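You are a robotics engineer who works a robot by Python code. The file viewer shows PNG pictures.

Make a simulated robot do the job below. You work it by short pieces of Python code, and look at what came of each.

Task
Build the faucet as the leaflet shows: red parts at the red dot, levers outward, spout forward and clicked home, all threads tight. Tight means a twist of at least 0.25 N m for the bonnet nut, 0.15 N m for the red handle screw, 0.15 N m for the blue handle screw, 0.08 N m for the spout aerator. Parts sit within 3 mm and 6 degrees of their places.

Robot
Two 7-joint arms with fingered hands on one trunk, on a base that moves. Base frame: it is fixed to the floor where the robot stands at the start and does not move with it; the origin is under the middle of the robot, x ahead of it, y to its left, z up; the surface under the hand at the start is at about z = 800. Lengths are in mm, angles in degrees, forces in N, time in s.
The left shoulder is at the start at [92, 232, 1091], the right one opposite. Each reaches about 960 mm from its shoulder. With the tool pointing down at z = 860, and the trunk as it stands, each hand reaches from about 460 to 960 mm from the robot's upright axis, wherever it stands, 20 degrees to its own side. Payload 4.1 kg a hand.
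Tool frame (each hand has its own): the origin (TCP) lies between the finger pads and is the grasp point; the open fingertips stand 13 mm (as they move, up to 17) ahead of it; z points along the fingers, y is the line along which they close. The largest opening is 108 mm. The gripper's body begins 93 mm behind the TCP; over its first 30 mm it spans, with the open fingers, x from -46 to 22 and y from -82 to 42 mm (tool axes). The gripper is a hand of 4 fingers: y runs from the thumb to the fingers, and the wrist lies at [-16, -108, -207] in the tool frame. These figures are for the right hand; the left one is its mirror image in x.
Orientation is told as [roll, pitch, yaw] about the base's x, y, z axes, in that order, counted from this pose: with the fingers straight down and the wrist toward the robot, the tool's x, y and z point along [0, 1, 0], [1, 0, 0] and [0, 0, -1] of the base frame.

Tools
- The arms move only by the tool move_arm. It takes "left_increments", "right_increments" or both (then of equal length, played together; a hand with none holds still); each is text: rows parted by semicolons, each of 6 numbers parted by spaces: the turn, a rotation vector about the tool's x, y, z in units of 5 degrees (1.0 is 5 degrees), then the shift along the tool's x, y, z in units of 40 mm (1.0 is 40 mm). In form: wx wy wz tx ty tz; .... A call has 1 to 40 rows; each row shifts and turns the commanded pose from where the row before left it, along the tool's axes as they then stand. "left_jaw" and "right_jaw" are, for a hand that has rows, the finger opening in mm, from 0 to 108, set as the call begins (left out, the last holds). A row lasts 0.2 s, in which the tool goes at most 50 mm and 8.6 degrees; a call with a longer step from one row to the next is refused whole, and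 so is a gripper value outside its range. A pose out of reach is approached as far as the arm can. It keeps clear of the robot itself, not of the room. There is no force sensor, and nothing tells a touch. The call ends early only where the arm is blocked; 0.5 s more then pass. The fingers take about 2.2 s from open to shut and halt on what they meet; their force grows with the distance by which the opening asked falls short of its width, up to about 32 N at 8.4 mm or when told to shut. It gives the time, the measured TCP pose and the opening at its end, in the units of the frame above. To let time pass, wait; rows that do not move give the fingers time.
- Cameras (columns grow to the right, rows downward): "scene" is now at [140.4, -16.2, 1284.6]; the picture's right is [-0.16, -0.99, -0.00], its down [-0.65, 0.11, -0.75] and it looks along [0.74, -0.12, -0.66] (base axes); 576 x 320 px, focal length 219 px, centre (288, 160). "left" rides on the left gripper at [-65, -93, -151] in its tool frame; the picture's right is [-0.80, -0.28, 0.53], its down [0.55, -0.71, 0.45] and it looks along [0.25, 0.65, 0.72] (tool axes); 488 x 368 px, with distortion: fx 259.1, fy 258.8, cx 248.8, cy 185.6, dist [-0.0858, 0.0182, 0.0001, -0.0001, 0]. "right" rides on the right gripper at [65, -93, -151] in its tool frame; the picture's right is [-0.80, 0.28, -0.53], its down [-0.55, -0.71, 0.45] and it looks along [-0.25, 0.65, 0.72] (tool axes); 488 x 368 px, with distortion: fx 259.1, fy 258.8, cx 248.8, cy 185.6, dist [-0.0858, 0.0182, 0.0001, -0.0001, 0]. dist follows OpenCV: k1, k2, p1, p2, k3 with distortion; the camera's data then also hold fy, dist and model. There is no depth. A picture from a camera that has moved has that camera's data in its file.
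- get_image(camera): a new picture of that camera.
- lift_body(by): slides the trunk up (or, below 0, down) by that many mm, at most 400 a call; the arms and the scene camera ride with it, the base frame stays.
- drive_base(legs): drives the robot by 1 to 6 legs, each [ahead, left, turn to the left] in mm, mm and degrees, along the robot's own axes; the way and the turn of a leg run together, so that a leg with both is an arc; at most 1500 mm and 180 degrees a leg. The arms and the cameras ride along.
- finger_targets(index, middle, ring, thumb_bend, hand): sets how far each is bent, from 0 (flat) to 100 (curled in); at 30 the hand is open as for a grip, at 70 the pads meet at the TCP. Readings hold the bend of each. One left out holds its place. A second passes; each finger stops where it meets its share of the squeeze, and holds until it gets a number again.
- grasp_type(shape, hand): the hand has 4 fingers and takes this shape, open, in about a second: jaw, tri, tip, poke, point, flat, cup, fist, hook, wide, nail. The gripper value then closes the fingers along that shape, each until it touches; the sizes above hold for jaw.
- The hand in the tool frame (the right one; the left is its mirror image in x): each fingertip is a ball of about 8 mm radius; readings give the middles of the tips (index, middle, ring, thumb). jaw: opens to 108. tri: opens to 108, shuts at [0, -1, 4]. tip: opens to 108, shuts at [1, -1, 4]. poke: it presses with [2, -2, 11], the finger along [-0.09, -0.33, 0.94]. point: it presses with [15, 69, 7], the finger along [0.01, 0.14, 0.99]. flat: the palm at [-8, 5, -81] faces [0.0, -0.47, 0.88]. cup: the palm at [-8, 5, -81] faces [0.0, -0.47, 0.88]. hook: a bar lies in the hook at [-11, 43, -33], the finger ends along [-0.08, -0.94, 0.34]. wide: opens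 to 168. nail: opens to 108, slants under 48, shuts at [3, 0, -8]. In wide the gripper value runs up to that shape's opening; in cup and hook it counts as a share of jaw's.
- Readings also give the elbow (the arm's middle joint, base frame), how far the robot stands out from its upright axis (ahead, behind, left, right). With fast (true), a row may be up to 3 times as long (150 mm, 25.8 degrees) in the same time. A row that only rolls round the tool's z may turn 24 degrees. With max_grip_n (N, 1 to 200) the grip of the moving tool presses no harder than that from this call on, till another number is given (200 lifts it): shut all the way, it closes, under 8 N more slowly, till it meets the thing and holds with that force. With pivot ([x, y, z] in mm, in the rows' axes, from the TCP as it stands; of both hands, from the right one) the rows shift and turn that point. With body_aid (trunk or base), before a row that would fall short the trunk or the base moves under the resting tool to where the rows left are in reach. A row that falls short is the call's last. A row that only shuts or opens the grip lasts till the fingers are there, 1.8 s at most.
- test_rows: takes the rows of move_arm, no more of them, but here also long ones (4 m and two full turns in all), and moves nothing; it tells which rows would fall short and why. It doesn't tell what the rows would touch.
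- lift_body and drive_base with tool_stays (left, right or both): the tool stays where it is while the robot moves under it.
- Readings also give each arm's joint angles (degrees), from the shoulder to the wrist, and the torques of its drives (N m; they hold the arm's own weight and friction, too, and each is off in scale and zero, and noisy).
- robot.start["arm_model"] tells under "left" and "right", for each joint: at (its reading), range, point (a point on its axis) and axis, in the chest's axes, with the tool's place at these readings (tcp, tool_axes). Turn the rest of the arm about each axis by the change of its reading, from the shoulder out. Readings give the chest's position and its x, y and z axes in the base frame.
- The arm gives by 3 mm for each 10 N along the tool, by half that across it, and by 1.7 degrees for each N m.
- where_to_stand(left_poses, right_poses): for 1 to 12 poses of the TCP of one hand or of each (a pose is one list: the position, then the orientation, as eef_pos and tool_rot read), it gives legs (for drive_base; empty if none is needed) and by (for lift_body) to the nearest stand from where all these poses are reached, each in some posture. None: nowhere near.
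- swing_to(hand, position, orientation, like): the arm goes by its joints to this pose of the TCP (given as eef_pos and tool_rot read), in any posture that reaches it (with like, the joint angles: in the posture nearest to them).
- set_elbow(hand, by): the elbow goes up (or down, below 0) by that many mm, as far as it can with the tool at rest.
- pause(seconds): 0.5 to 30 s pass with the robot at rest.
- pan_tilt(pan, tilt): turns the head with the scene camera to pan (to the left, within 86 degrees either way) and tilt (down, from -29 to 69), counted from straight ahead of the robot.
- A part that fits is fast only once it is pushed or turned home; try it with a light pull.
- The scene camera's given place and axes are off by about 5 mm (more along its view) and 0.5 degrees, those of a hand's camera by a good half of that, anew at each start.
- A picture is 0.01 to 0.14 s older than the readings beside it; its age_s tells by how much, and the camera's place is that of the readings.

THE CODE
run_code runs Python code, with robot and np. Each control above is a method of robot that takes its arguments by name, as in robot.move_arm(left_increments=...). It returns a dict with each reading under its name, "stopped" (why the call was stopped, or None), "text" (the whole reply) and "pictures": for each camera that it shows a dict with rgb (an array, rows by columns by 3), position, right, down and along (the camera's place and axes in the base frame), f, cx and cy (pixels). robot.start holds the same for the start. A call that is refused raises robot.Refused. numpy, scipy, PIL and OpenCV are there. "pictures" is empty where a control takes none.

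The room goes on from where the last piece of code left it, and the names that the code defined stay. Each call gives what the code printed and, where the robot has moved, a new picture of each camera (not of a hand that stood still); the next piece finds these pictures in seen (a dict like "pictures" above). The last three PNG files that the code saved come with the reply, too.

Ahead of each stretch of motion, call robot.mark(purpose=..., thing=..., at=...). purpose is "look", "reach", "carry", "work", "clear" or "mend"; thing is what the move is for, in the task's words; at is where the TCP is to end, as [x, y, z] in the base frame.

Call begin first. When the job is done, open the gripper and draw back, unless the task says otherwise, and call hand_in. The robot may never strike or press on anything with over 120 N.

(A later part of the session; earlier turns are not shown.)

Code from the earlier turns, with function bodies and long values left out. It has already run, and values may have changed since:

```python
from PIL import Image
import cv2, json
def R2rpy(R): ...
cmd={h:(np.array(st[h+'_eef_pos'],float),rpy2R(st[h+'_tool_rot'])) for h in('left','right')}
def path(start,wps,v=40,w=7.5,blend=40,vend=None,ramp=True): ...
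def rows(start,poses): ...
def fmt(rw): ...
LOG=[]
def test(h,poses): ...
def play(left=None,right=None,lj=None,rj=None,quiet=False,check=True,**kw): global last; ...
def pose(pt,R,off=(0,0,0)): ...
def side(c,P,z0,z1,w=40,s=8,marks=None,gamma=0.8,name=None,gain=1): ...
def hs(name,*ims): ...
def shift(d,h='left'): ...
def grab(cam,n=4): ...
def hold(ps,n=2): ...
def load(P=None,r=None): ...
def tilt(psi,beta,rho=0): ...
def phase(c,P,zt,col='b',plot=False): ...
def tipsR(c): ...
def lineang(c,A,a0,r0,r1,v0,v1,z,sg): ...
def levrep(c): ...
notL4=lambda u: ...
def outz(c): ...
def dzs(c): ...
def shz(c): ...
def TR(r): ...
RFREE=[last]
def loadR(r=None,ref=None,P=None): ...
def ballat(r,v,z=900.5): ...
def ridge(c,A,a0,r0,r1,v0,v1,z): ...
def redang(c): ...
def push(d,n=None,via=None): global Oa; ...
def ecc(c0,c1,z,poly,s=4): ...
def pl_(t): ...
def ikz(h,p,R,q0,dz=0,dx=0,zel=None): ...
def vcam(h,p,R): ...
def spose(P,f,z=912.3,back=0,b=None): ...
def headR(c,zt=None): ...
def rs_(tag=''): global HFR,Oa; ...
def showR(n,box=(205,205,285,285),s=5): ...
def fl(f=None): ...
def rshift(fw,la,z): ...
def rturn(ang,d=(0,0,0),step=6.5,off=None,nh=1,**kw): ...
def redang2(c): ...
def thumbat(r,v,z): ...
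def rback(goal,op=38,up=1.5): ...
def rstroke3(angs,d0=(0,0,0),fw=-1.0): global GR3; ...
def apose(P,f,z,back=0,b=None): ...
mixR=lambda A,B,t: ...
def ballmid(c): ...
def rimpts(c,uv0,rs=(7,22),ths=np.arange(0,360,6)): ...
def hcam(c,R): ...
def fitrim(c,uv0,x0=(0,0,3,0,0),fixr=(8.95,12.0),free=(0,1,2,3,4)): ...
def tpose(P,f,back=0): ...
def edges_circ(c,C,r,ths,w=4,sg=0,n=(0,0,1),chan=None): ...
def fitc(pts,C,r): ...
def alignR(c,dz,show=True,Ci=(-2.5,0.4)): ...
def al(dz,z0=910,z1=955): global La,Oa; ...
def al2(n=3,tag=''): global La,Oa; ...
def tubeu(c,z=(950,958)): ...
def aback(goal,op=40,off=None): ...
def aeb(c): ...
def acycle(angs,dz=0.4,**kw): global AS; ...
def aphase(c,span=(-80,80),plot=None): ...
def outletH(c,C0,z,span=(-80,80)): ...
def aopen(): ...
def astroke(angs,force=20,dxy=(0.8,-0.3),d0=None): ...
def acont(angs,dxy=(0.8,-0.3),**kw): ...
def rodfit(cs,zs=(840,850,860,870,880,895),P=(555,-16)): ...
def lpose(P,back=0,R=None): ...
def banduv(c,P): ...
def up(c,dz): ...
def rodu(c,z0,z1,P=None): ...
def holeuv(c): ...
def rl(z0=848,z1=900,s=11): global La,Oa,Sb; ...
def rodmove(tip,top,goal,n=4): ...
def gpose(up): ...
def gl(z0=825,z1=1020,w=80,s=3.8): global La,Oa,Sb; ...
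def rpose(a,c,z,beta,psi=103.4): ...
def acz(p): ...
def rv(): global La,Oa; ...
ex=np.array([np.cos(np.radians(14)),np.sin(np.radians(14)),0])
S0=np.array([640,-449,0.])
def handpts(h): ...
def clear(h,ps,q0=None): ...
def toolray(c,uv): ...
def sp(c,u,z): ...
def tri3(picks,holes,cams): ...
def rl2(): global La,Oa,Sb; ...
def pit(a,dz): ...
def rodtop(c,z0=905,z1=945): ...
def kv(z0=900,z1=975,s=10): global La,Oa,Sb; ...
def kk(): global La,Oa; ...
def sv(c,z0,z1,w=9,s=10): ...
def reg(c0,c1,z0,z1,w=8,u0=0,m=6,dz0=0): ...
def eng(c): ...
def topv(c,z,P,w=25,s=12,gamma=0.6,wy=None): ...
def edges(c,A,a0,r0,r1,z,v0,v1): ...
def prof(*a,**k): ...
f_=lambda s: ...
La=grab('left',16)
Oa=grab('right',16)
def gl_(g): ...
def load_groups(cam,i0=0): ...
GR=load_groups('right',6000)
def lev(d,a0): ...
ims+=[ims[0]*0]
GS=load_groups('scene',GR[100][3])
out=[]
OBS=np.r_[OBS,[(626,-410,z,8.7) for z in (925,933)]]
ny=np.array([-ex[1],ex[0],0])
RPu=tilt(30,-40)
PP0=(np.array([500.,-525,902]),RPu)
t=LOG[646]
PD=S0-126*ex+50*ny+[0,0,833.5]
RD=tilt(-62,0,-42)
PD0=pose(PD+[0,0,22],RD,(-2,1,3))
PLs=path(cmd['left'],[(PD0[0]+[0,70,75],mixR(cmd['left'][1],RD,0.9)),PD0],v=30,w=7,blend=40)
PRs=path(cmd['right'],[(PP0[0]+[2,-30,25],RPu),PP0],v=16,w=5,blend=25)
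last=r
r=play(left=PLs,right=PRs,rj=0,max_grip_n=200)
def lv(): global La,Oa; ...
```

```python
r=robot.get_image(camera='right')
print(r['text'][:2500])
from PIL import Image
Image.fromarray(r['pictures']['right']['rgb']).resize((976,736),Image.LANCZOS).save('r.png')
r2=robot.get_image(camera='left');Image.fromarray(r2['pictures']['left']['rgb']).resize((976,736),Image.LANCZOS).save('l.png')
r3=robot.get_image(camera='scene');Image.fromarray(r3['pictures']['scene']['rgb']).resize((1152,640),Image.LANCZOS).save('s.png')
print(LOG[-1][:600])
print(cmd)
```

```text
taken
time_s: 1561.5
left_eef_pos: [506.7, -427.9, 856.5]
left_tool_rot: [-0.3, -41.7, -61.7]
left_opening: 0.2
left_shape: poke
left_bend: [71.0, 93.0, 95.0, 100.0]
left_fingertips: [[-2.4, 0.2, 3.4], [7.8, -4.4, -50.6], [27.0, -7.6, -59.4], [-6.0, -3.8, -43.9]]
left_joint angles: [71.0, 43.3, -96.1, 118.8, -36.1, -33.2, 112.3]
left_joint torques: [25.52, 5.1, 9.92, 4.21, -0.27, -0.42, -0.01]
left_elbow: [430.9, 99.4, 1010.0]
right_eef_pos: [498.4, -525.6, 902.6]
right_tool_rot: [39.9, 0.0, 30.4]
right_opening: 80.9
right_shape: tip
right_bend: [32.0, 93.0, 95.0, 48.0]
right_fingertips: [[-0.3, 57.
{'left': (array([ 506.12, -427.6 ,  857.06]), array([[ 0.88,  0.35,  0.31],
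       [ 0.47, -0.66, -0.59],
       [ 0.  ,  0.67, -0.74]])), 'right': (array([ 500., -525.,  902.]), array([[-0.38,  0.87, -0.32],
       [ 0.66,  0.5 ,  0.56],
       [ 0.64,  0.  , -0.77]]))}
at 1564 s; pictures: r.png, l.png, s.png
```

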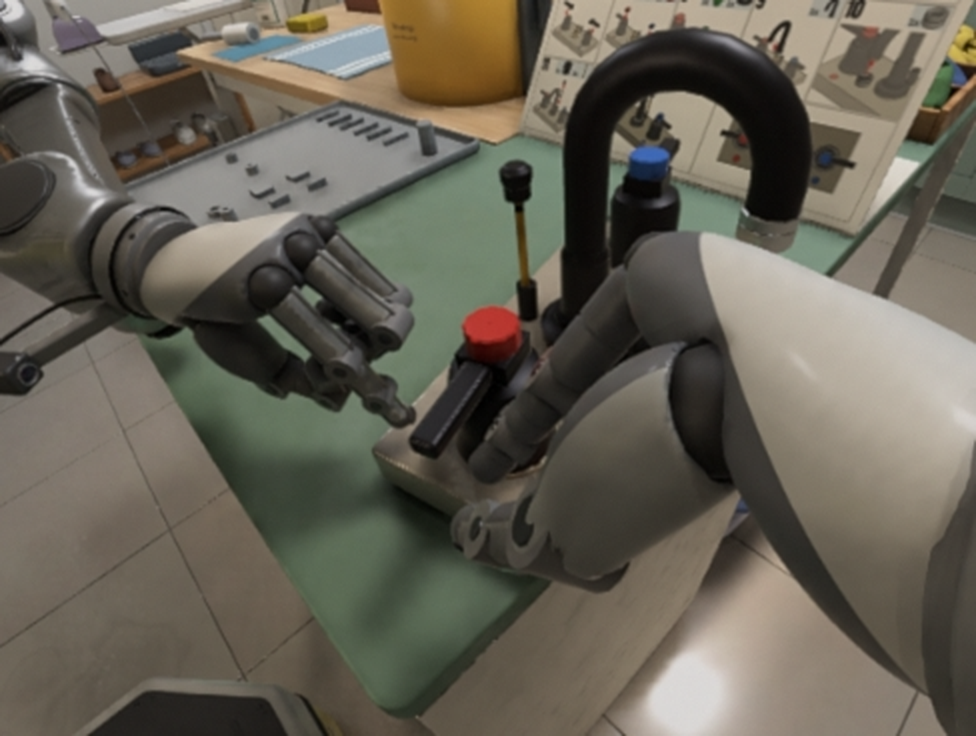

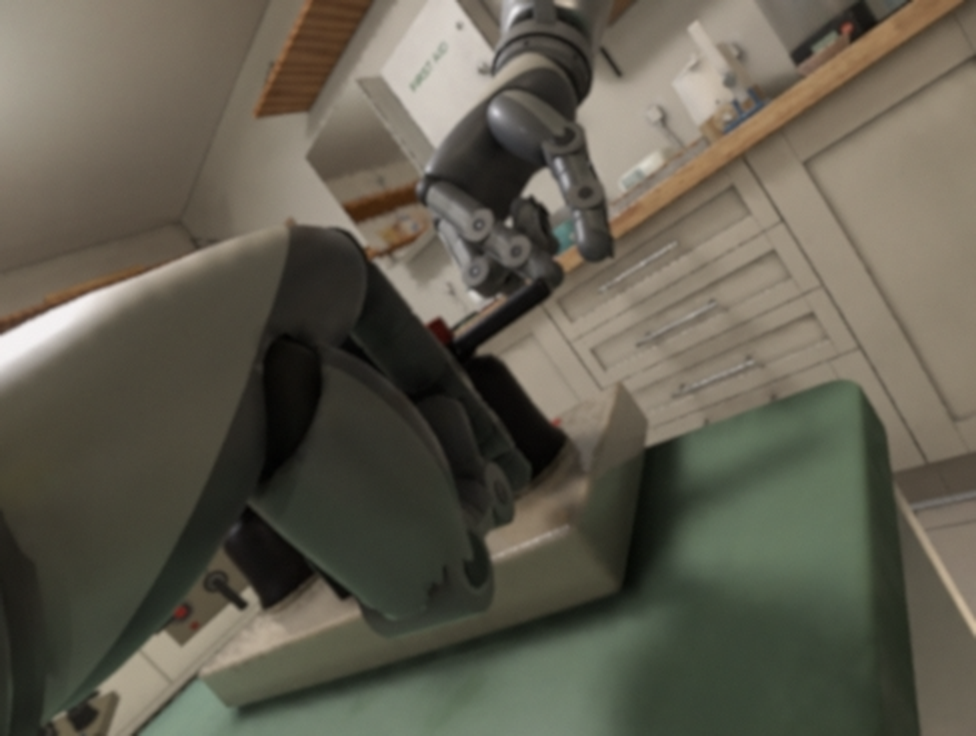

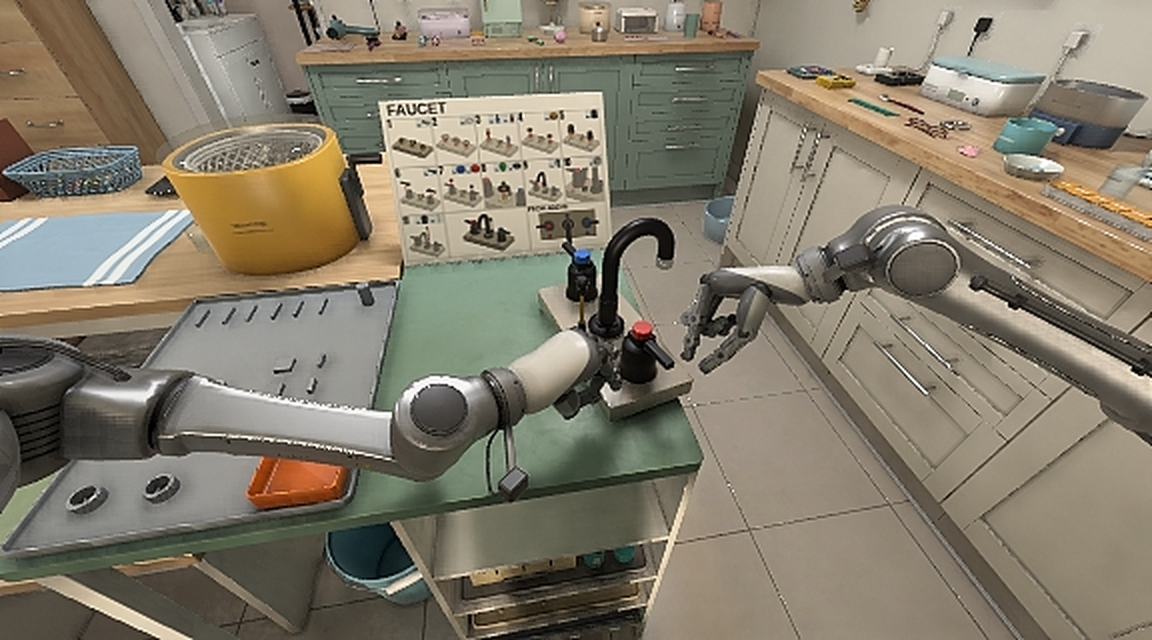

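```python
last=robot.pause(seconds=0.5)
for k in last:
    if k not in('text','pictures'):print(k,last[k])
print(tipsR() if callable(tipsR) else tipsR)
print(loadR().round(1),load().round(1))
```

```text
stopped None
time_s 1564.8
left_eef_pos [506.7, -427.7, 856.7]
left_tool_rot [-0.3, -41.7, -61.7]
left_opening 0.2
left_shape poke
left_bend [71.0, 93.0, 95.0, 100.0]
left_fingertips [[-2.4, 0.2, 3.4], [7.8, -4.4, -50.6], [27.0, -7.6, -59.4], [-6.0, -3.8, -43.9]]
left_joint angles [71.0, 43.3, -96.1, 118.8, -36.0, -33.2, 112.3]
left_joint torques [25.26, 4.43, 9.75, 3.31, -0.35, -0.45, -0.05]
left_elbow [430.9, 99.4, 1010.0]
right_eef_pos [498.7, -525.3, 902.3]
right_tool_rot [39.9, 0.0, 30.4]
right_opening 0.1
right_shape tip
right_bend [69.0, 93.0, 95.0, 70.0]
right_fingertips [[1.7, 3.8, 5.1], [-8.6, -4.2, -51.0], [-27.2, -7.3, -60.6], [1.0, -10.0, 4.1]]
right_joint angles [24.6, 72.2, -14.0, 128.9, 102.9, -57.9, 31.5]
right_joint torques [15.92, 13.89, 9.67, 1.65, -0.59, 0.94, 0.09]
right_elbow [199.9, -895.5, 979.3]
trunk travel left (down, up) [-575.0, 365.0]
robot x, y, heading [-1.4, -301.2, -0.4]
stands out [581.0, 289.0, 480.0, 674.0]
chest position [4.1, -304.9, 1069.9]
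chest axes [[1.0, -0.003, -0.0036], [0.003, 1.0, 0.0012], [0.0036, -0.0012, 1.0]]
head pan, tilt [-9.5, 40.9]
Traceback (most recent call last):
  File "code624", line 4, in <module>
    print(tipsR() if callable(tipsR) else tipsR)
          ~~~~~^^
TypeError: tipsR() missing 1 required positional argument: 'c'
at 1565 s; pictures: scene, right
```

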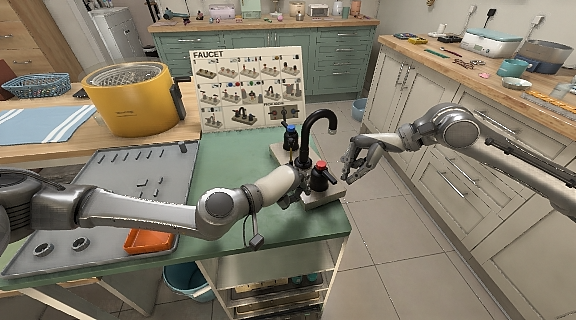

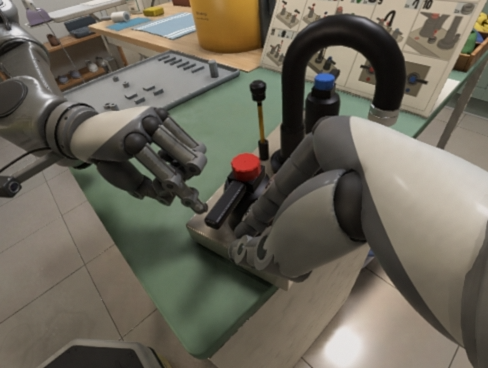

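```python
print(loadR().round(1),load().round(1),PD,PD0,PP0)
RFREE.append(last)
robot.mark(purpose='work',thing='deck (steady it)',at=[506,-427.6,838])
play(left=hold(path(cmd['left'],[shift((0,0,-14))],v=6),1))
print(load().round(1),last['left_elbow'])
```

```text
[-1.5 -2.   1.7  0.  -0.  -0. ] [-0.1 -0.4 -1.   0.  -0.   0.1] [ 505.65 -430.97  833.5 ] (array([ 506.12, -427.6 ,  857.06]), array([[ 0.88,  0.35,  0.31],
       [ 0.47, -0.66, -0.59],
       [ 0.  ,  0.67, -0.74]])) (array([ 500., -525.,  902.]), array([[-0.38,  0.87, -0.32],
       [ 0.66,  0.5 ,  0.56],
       [ 0.64,  0.  , -0.77]]))
left t 1566.5 pos [ 506.7 -427.4  843.8] rot [-0.3, -41.7, -61.7] err [0.58 0.2  0.74] [0.16 0.34 0.1 ] open 0.2 q [ 69  43 -96 118 -38 -33 112] 
[ 0.8 -0.6 -0.8  0.1  0.  -0. ] [427.9, 99.9, 998.7]
at 1567 s; pictures: scene, left
```

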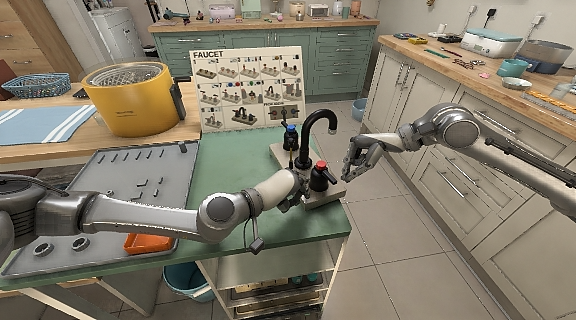

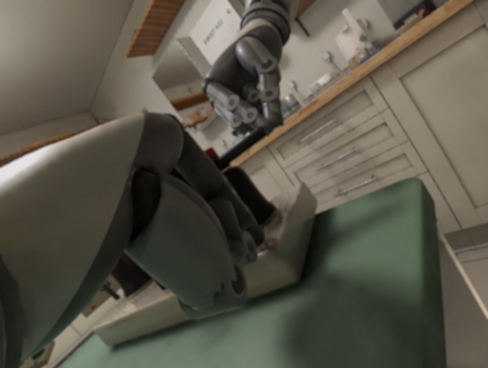

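```python
play(left=hold(path(cmd['left'],[shift((0,0,-7))],v=3),1))
print(load().round(1),last['left_elbow'],last['left_fingertips'][0])
Oa=grab('right',6)
hs('a.png',side(Oa,PD,815,900,60,6,None,0.6))
```

```text
left t 1568.2 pos [ 505.8 -428.   839.5] rot [-0.4, -42.0, -61.6] err [-0.32 -0.4   3.44] [-0.14  0.26  0.13] open 0.2 q [ 68  43 -95 117 -38 -32 112] 
[ 0.8 -1.1 -9.9  0.1  0.2 -0.1] [421.5, 100.8, 995.0] [-3.2, 2.0, 3.6]
at 1568 s; pictures: scene, left, a.png
```

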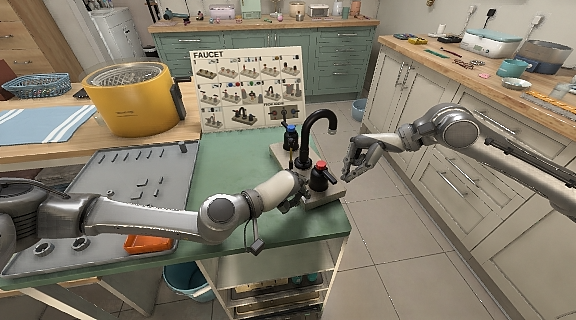

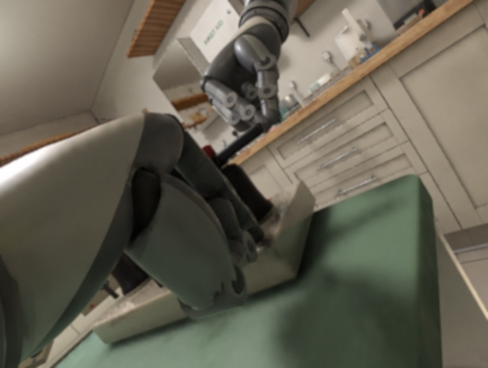

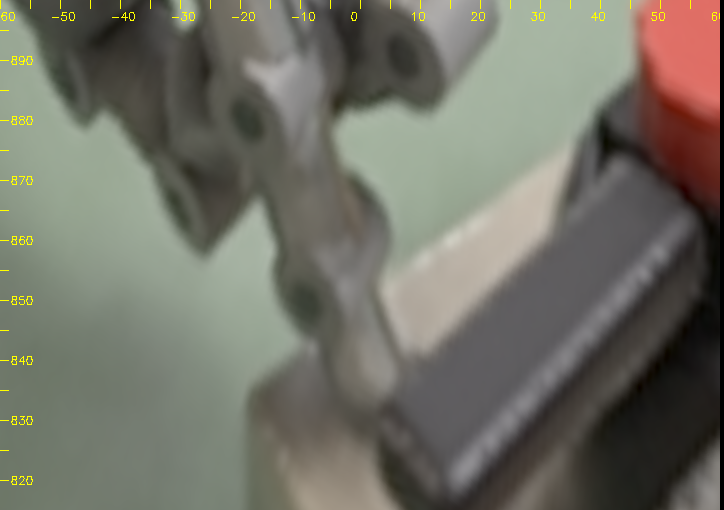

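```python
robot.mark(purpose='work',thing='red lever (straighten it)',at=[500,-512,902])
play(left=hold(path(cmd['left'],[shift((0,0,-5))],v=2),1),right=hold(path(cmd['right'],[shift((0.5,12,0),'right')],v=5),1))
print(last['left_fingertips'][0],last['right_fingertips'])
lv()
```

```text
left t 1569.9 pos [ 506.2 -425.8  839. ] rot [-0.2, -42.2, -61.7] err [0.08 1.8  7.94] [-0.25  0.04  0.17] open 0.2 q [ 67  43 -95 117 -39 -32 112] 
right t 1569.9 pos [ 498.3 -511.9  903.4] rot [39.9, -0.1, 30.4] err [-2.2  1.1  1.4] [-0.04 -0.14  0.4 ] open 0.1 q [ 26  71 -16 130 101 -58  34] 
[-2.0, 4.3, 4.1] [[2.3, 4.2, 4.0], [-9.3, -1.7, -62.7], [-27.3, -4.7, -71.6], [2.0, -4.7, 2.2]]
screw 12.5 [ 545.6 -475.2] lever [199.8, 199.7, 198.1] deck [13.9] R [ 0.3 -0.8  0.2  0.1  0.   0.1] L [  2.8  -4.2 -21.5   0.    0.1   0.1]
at 1570 s; pictures: scene, right, a.png
```

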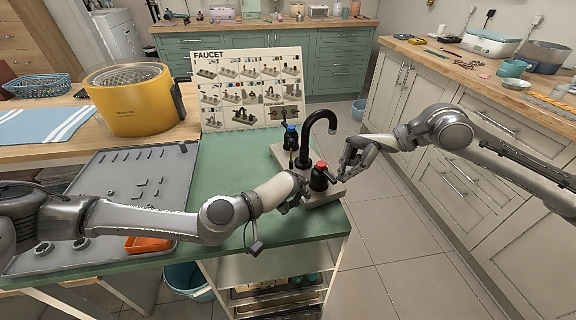

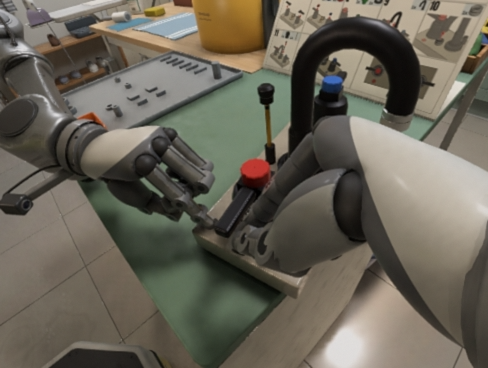

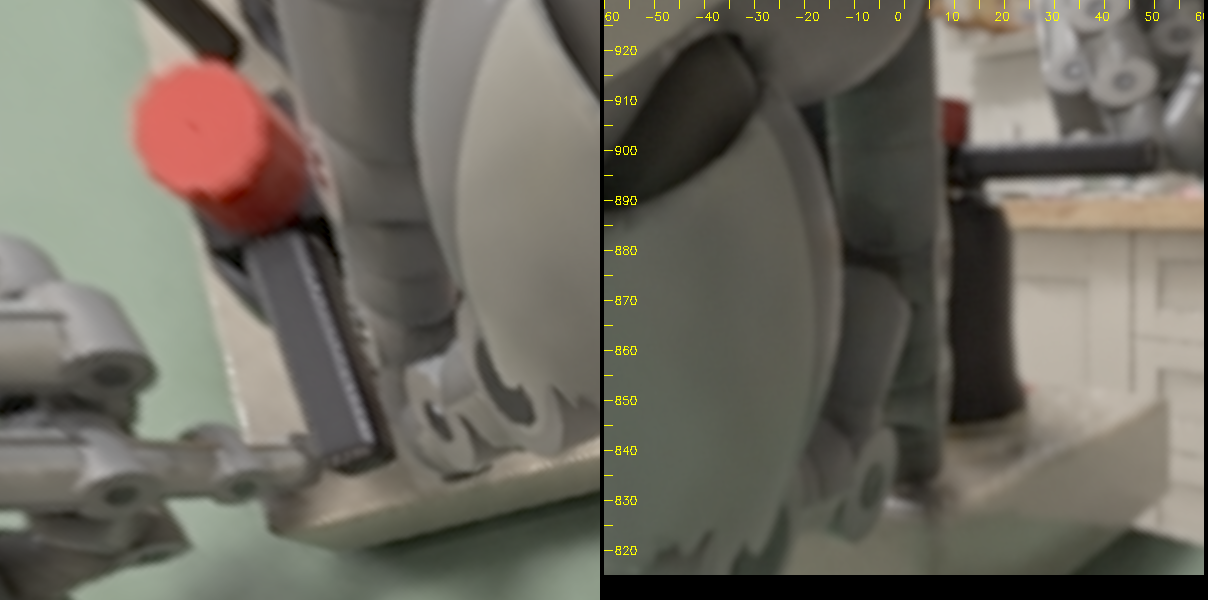

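```python
RFREE.append(last)
u109=np.array([np.cos(np.radians(107)),np.sin(np.radians(107)),0])
play(right=hold(path(cmd['right'],[shift(4*u109+np.array([1,0,-0.7]),'right')],v=2),1))
print(last['left_fingertips'][0],last['right_fingertips'])
lv()
```

```text
right t 1571.6 pos [ 497.2 -510.9  903. ] rot [39.9, 0.0, 30.4] err [-3.13 -1.73  1.7 ] [-0.09 -0.05  0.4 ] open 0.1 q [ 26  71 -16 130 100 -58  34] 
[-8.1, -0.2, 4.5] [[2.3, 4.2, 4.0], [-9.3, -1.7, -62.7], [-27.3, -4.7, -71.6], [2.0, -4.7, 2.2]]
screw 13.9 [ 543.1 -475.6] lever [199.3, 199.9, 199.7, 198.3] deck [14.0] R [-1.5  3.4 -0.4 -0.1 -0.2 -0.3] L [ -7.3  -0.9 -23.7   0.2  -0.2   0.6]
at 1572 s; pictures: scene, a.png
```

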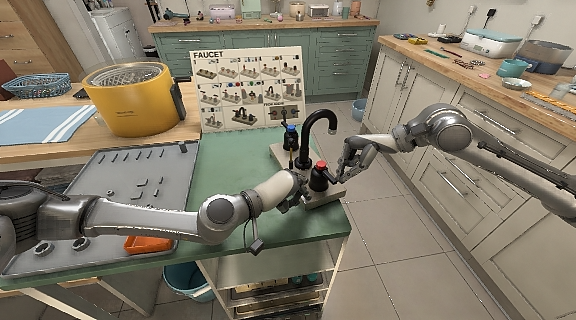

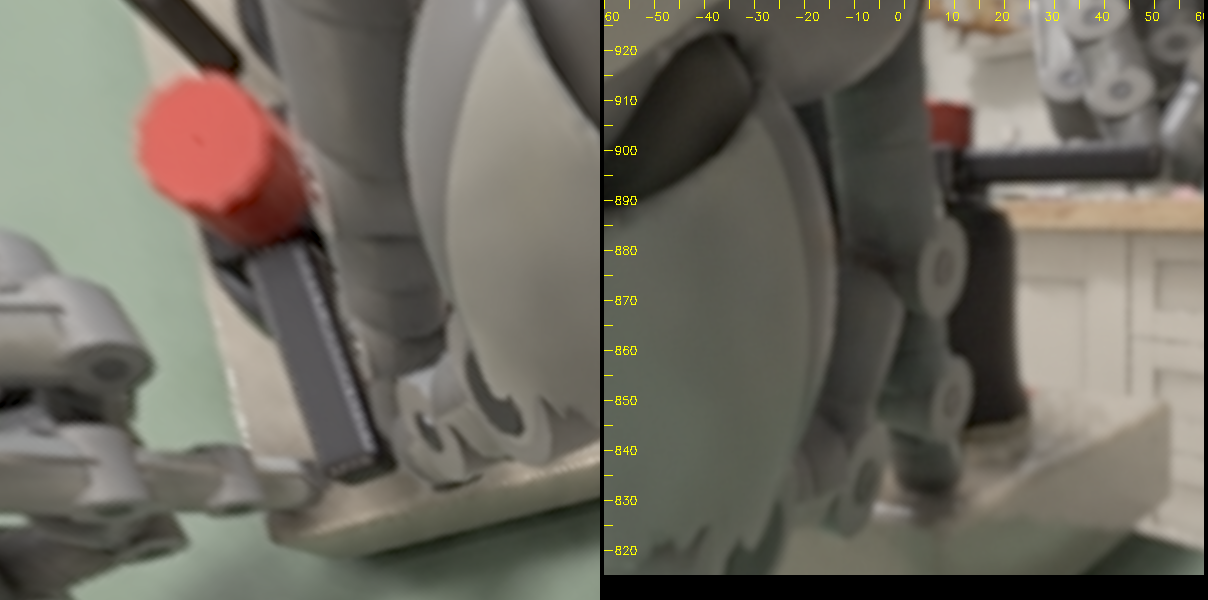

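```python
print(last['left_eef_pos'],last['left_tool_rot'])
play(right=hold(path(cmd['right'],[shift(3*u109+np.array([0.5,0,0]),'right')],v=2),1))
print(last['left_eef_pos'],last['left_fingertips'][0],last['right_fingertips'])
lv()
```

```text
[507.9, -427.0, 839.0] [0.0, -42.5, -61.9]
right t 1573.1 pos [ 499.  -509.5  902.4] rot [39.9, 0.0, 30.3] err [-0.95 -3.19  1.1 ] [-0.09 -0.05  0.3 ] open 0.1 q [ 26  71 -16 130 100 -58  35] 
[507.4, -426.2, 839.1] [-6.7, 0.1, 2.4] [[2.0, 3.2, 4.2], [-9.3, -1.7, -62.7], [-27.3, -4.7, -71.6], [2.0, -4.7, 2.2]]
screw 12.9 [ 543.2 -477.9] lever [199.1, 199.3, 199.3] deck [] R [ 0.4  8.5 -2.9 -0.1 -0.  -0.2] L [ -6.3   0.5 -23.4   0.2  -0.1   0.6]
at 1573 s; pictures: scene, a.png
```

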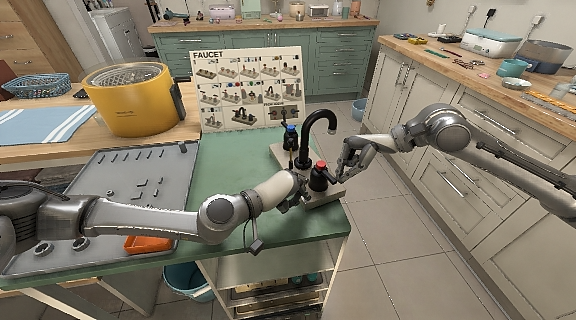

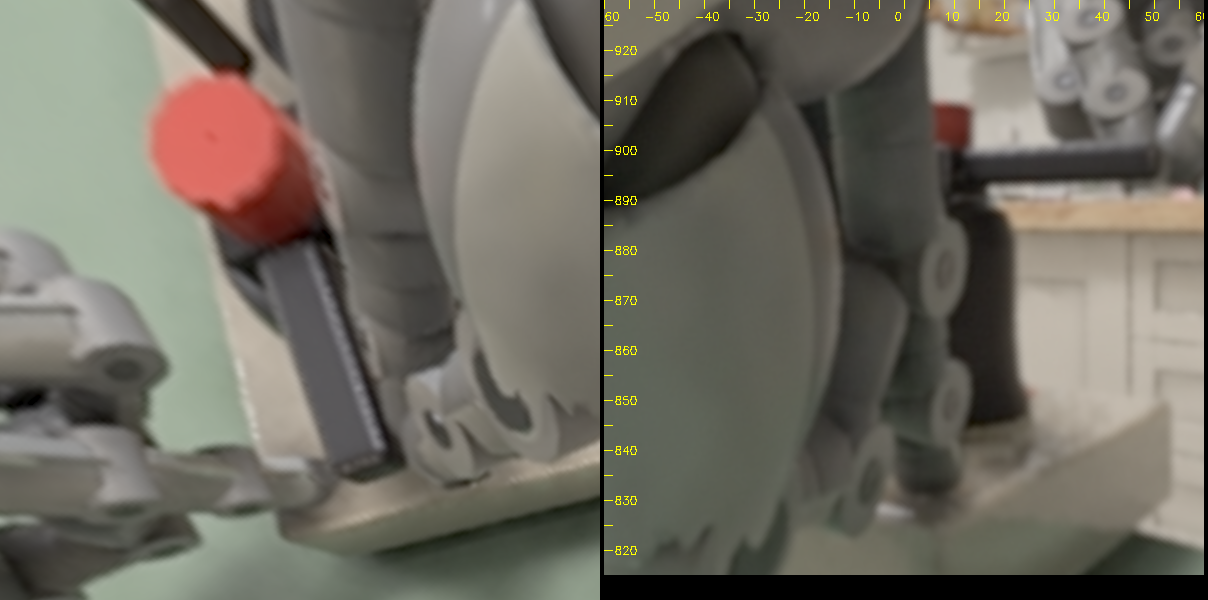

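```python
play(right=hold(path(cmd['right'],[shift(3*u109+np.array([0.5,0,0]),'right')],v=2),1))
print(last['left_eef_pos'],last['left_fingertips'][0],last['right_fingertips'])
lv()
```

```text
right t 1574.6 pos [ 498.8 -507.6  901.4] rot [39.5, 0.0, 30.1] err [-0.78 -4.16  0.1 ] [-0.43 -0.25  0.1 ] open 0.1 q [ 27  71 -17 130  99 -58  35] 
[501.6, -429.3, 839.5] [-1.9, 1.0, 2.7] [[2.0, 3.2, 4.2], [-9.3, -1.7, -62.7], [-27.3, -4.7, -71.6], [2.0, -5.8, 2.3]]
screw 12.1 [ 544.3 -475.8] lever [198.3, 199.1, 199.0, 198.7] deck [13.8] R [-2.4 12.   0.6  0.1 -0.   0. ] L [  9.2  -3.7 -22.2  -0.2   0.2  -0.4]
at 1575 s; pictures: scene, left, a.png
```

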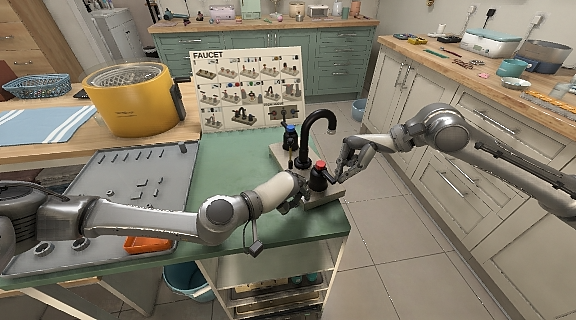

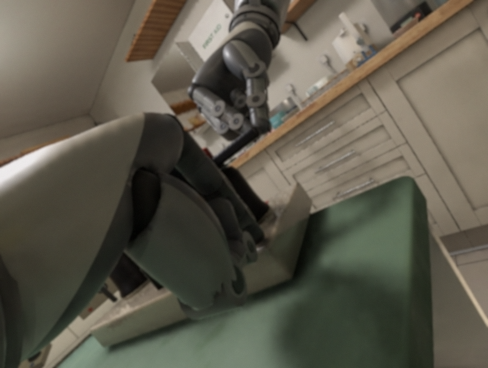

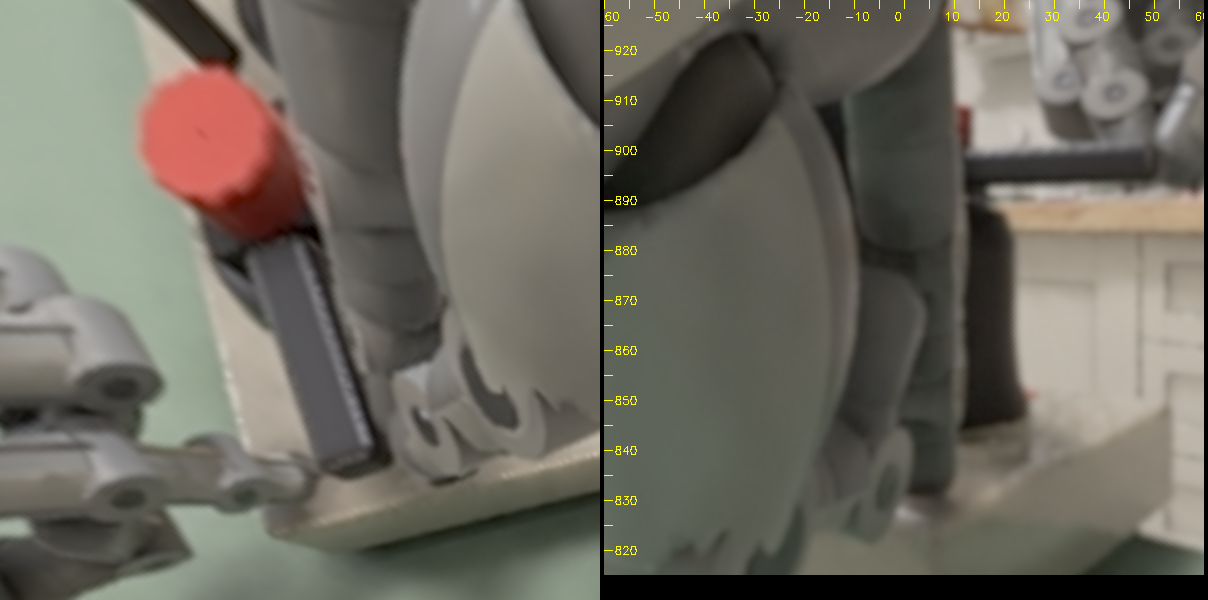

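```python
last=robot.pause(seconds=2.0)
print(last['left_eef_pos'],last['left_fingertips'][0],last['right_eef_pos'])
lv()
```

```text
[501.9, -429.4, 839.8] [-2.0, -0.1, 2.5] [498.9, -507.6, 901.4]
screw 11.4 [ 544.3 -475.8] lever [198.4, 199.1, 199.0, 198.7] deck [13.8] R [-2.1 12.4 -0.1 -0.  -0.1 -0.1] L [  8.6  -2.9 -24.2  -0.1   0.2  -0.2]
at 1577 s; pictures: scene, a.png
```

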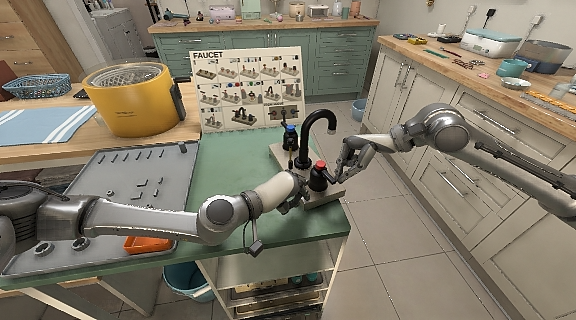

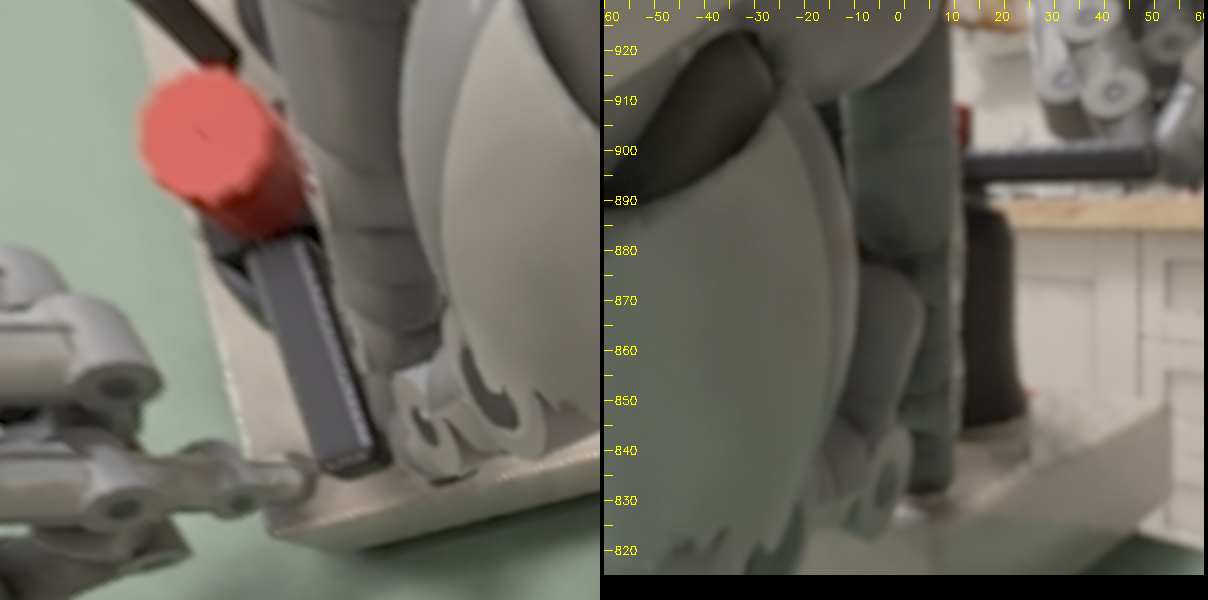

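```python
import linecache,re
ks=sorted([k for k in linecache.cache if re.fullmatch(r'code\d+',k)],key=lambda k:int(k[4:]))
print(len(ks),ks[:3],ks[-3:])
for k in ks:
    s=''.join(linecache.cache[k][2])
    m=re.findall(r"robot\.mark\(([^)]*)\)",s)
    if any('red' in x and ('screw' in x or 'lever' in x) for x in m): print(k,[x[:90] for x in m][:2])
```

```text
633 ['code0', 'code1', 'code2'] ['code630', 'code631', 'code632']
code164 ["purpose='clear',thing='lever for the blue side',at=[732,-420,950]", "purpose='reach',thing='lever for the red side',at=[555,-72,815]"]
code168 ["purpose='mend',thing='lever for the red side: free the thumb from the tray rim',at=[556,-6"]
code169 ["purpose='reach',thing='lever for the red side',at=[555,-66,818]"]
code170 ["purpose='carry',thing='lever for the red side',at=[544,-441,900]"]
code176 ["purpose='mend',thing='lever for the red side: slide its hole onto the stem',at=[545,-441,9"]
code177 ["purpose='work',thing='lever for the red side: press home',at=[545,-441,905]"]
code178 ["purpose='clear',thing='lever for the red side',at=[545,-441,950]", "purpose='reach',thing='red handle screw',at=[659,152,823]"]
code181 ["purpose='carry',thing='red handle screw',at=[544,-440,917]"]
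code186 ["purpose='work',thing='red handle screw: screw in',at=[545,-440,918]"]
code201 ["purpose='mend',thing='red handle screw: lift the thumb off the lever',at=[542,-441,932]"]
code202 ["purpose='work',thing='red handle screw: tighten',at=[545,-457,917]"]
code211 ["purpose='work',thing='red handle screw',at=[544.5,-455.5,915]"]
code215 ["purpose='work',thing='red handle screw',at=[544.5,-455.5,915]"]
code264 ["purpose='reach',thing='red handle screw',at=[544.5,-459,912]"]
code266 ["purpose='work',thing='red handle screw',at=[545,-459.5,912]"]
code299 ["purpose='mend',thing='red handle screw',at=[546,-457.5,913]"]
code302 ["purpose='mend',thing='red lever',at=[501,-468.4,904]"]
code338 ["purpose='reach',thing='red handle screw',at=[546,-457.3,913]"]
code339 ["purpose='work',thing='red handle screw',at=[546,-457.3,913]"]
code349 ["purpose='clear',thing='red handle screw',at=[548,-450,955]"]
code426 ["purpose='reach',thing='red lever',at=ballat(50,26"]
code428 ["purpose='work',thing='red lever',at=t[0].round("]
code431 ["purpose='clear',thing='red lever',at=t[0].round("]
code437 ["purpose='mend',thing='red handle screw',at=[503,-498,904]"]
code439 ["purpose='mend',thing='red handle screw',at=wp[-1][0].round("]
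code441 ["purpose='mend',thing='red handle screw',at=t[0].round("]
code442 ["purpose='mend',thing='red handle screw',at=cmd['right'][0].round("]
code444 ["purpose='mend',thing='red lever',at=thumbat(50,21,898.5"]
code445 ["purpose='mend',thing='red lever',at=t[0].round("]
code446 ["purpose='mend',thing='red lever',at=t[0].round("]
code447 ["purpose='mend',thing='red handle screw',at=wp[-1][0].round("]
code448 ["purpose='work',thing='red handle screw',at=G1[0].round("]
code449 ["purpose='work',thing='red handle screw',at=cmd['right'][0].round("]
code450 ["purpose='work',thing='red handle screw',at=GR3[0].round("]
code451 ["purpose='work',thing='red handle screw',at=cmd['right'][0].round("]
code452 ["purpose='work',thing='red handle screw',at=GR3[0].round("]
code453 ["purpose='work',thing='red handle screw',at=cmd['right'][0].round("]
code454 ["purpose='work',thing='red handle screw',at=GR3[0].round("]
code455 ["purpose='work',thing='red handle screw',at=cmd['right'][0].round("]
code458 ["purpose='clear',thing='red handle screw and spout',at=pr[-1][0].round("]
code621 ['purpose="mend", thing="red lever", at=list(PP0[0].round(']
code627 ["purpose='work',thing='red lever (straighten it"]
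at 1577 s; pictures: none, as the robot has not moved
```

```python
print(OBS.shape, OBS[::max(1,len(OBS)//40)].round())
for t in LOG:
    m=re.search(r'right_tool_rot: \[(5[45]\.\d), [-\d.]+, (-4[6-9]\.\d)\]',t)
    if m:
        print(re.search(r'time_s: \S+',t).group(0),re.search(r'right_eef_pos: .*',t).group(0),re.search(r'right_joint angles: .*',t).group(0),re.search(r'right_elbow: .*',t).group(0),re.search(r'chest position: .*',t).group(0))
PH=np.array([544.4,-476.2]);PRd=PH.copy()
wp=[shift(-14*u109+np.array([0,0,2]),'right'),((512,-521,926),tilt(18,-43)),spose(PH,-110,928,22,50),spose(PH,-138,924,6)]
pr=hold(path(cmd['right'],wp,v=14,w=6.5,blend=12),2);print(len(pr));test('right',pr)
ex_=path(pr[-1],[spose(PH,-138),spose(PH,-100)],v=10,w=8,ramp=False)
test('right',pr+ex_)
print(clear('right',pr+ex_))
```

```text
(129, 4) [[ 640. -449.  835.   13.]
 [ 640. -449.  850.   13.]
 [ 640. -449.  865.   13.]
 [ 640. -449.  880.   13.]
 [ 640. -449.  895.   13.]
 [ 640. -449.  910.   11.]
 [ 640. -449.  925.   11.]
 [ 640. -449.  940.   11.]
 [ 640. -449.  953.   11.]
 [ 641. -451.  967.   11.]
 [ 642. -458.  980.   11.]
 [ 645. -467.  990.   11.]
 [ 648. -480.  997.   11.]
 [ 651. -494.  999.   11.]
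 [ 655. -507.  997.   11.]
 [ 658. -520.  990.   11.]
 [ 660. -530.  980.   11.]
 [ 662. -536.  967.   11.]
 [ 662. -538.  953.   11.]
 [ 662. -538.  940.   12.]
 [ 547. -473.  840.   29.]
 [ 547. -473.  885.   21.]
 [ 537. -475.  900.    7.]
 [ 523. -479.  900.    7.]
 [ 508. -483.  900.    7.]
 [ 494. -486.  900.    7.]
 [ 479. -490.  900.    7.]
 [ 732. -424.  870.   22.]
 [ 732. -424.  907.   13.]
 [ 751. -419.  900.    7.]
 [ 766. -416.  900.    7.]
 [ 781. -412.  900.    7.]
 [ 795. -408.  900.    7.]
 [ 628. -412.  839.    6.]
 [ 628. -412.  851.    6.]
 [ 627. -412.  865.    2.]
 [ 627. -412.  874.    2.]
 [ 627. -412.  883.    2.]
 [ 627. -412.  892.    2.]
 [ 627. -412.  901.    2.]
 [ 627. -412.  910.    2.]
 [ 627. -412.  919.    2.]
 [ 627. -412.  928.    2.]]
time_s: 1227.7 right_eef_pos: [537.2, -467.3, 925.7] right_joint angles: [-2.2, 14.2, -29.6, 133.7, -22.0, -71.3, 100.1] right_elbow: [82.0, -618.9, 842.4] chest position: [1.8, -305.1, 1217.9]
time_s: 1229.6 right_eef_pos: [544.7, -457.7, 911.9] right_joint angles: [-2.4, 13.0, -30.1, 130.8, -23.3, -68.9, 100.7] right_elbow: [80.6, -615.9, 842.7] chest position: [1.8, -305.0, 1217.9]
time_s: 1230.5 right_eef_pos: [544.4, -458.3, 914.0] right_joint angles: [-2.5, 13.0, -30.1, 131.0, -23.3, -69.0, 100.7] right_elbow: [78.9, -612.9, 840.2] chest position: [1.8, -305.1, 1217.9]
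time_s: 1250.1 right_eef_pos: [544.3, -455.8, 912.8] right_joint angles: [-2.9, 11.5, -29.8, 130.9, -24.0, -68.7, 99.8] right_elbow: [73.8, -605.0, 837.5] chest position: [2.4, -302.0, 1217.5]
time_s: 1252.0 right_eef_pos: [542.5, -458.4, 912.2] right_joint angles: [-3.1, 11.5, -29.7, 131.0, -24.3, -68.9, 99.9] right_elbow: [74.1, -605.0, 837.0] chest position: [1.0, -304.0, 1217.8]
time_s: 1258.1 right_eef_pos: [542.4, -457.6, 913.6] right_joint angles: [-2.4, 13.8, -30.6, 130.9, -23.5, -68.7, 101.7] right_elbow: [79.6, -620.1, 841.8] chest position: [-0.3, -302.3, 1217.0]
time_s: 1259.8 right_eef_pos: [544.1, -456.5, 910.1] right_joint angles: [-2.3, 13.1, -30.7, 130.3, -24.5, -69.0, 102.1] right_elbow: [76.0, -615.0, 840.0] chest position: [1.9, -303.8, 1216.7]
time_s: 1266.2 right_eef_pos: [545.7, -451.8, 911.9] right_joint angles: [-2.3, 12.8, -30.6, 130.5, -23.8, -68.7, 101.3] right_elbow: [81.8, -611.7, 840.6] chest position: [4.1, -302.0, 1217.3]
time_s: 1268.1 right_eef_pos: [541.5, -459.9, 912.4] right_joint angles: [-2.7, 12.8, -30.3, 130.9, -24.3, -69.2, 101.3] right_elbow: [79.1, -608.4, 841.2] chest position: [0.9, -303.9, 1218.7]
time_s: 1274.4 right_eef_pos: [541.8, -458.2, 911.6] right_joint angles: [-2.9, 12.6, -29.8, 130.8, -23.4, -68.2, 100.2] right_elbow: [76.4, -612.3, 840.3] chest position: [-0.9, -303.8, 1218.2]
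18
right hand would fall short: row 12, 13, 14, 15 (row 12: joint 4, 7 at its end (1 is at the shoulder); short by 3.0 mm and 4.0 degrees; the last pose is in reach with the trunk moved by -100.0 mm; with body_aid the robot looks for a place from which the rows are in reach)
right fingertips at the last pose, as now bent (base frame): [[542.0, -482.0, 924.0], [493.0, -519.0, 954.0], [479.0, -529.0, 943.0], [534.0, -476.0, 926.0]]
right hand would fall short: row 12, 13, 14, 15 (row 12: joint 4, 7 at its end (1 is at the shoulder); short by 3.0 mm and 4.0 degrees; another posture of the arm reaches the last pose; with body_aid the robot looks for a place from which the rows are in reach)
right fingertips at the last pose, as now bent (base frame): [[546.0, -475.0, 913.0], [531.0, -535.0, 942.0], [525.0, -551.0, 932.0], [537.0, -475.0, 914.0]]
[(8, 2), (14, 2), (23, 2), (30, 2), (33, 2), (34, 2), (31, 0), (28, 0), (26, 0), (24, 0), (21, 1), (17, 1), (14, 1), (11, 1), (10, 1), (9, 1), (9, 1), (9, 1), (1, 1), (-2, 1), (-2, 1), (-2, 0), (-2, 0), (-2, 0), (-3, 0)]
at 1577 s; pictures: scene
```

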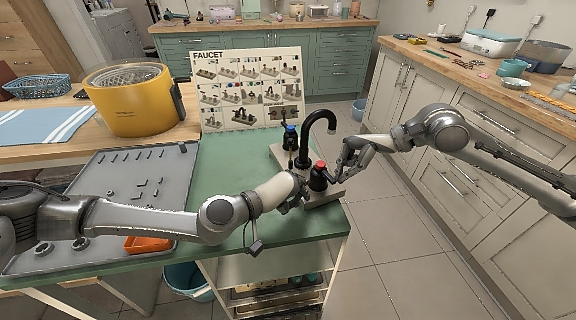

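```python
print([j['range'] for j in robot.start['arm_model']['right']['joints']] if 'joints' in robot.start['arm_model']['right'] else robot.start['arm_model']['right'].keys())
for b in (55,48,40):
  for f0 in (-138,-130,-122):
    wp=[shift(-14*u109+np.array([0,0,2]),'right'),((512,-521,926),tilt(18,-43)),spose(PH,-110,928,22,min(50,b)),spose(PH,f0,924,6,b),spose(PH,f0,b=b),spose(PH,f0+38,b=b)]
    p_=path(cmd['right'],wp,v=14,w=7.5,blend=12)
    t=robot.test_rows(right_increments=fmt(rows(cmd['right'],p_)))['text'];print(b,f0,t.split('\n')[0][:200])
```

```text
dict_keys(['at', 'range', 'point', 'axis', 'slides', 'tcp', 'tool_axes'])
55 -138 right hand would fall short: row 11, 12, 13 (row 11: joint 4, 7 at its end (1 is at the shoulder); short by 5.0 mm and 7.0 degrees; another posture of the arm reaches the last pose; with body_aid the 
55 -130 right hand would fall short: row 11, 12 (row 11: joint 4, 7 at its end (1 is at the shoulder); short by 7.0 mm and 8.0 degrees; another posture of the arm reaches the last pose; with body_aid the robo
55 -122 right hand would fall short: row 11 (row 11: joint 4, 7 at its end (1 is at the shoulder); short by 10.0 mm and 6.0 degrees; another posture of the arm reaches the last pose; with body_aid the robot l
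48 -138 right hand would fall short: row 11, 12, 13 (row 11: joint 4, 7 at its end (1 is at the shoulder); short by 5.0 mm and 7.0 degrees; another posture of the arm reaches the last pose; with body_aid the 
48 -130 right hand would fall short: row 11, 12 (row 11: joint 4, 7 at its end (1 is at the shoulder); short by 7.0 mm and 7.0 degrees; another posture of the arm reaches the last pose; with body_aid the robo
48 -122 right hand would fall short: row 11 (row 11: joint 4, 7 at its end (1 is at the shoulder); short by 10.0 mm and 5.0 degrees; another posture of the arm reaches the last pose; with body_aid the robot l
40 -138 right hand would fall short: row 11, 12, 13 (row 11: joint 3, 4, 7 at its end (1 is at the shoulder); short by 5.0 mm and 7.0 degrees; another posture of the arm reaches the last pose; with body_aid t
40 -130 right hand would fall short: row 11, 12 (row 11: joint 3, 4, 7 at its end (1 is at the shoulder); short by 6.0 mm and 7.0 degrees; another posture of the arm reaches the last pose; with body_aid the r
40 -122 right hand would fall short: row 11 (row 11: joint 3, 4, 7 at its end (1 is at the shoulder); short by 9.0 mm and 5.0 degrees; another posture of the arm reaches the last pose; with body_aid the robot
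at 1577 s; pictures: scene
```

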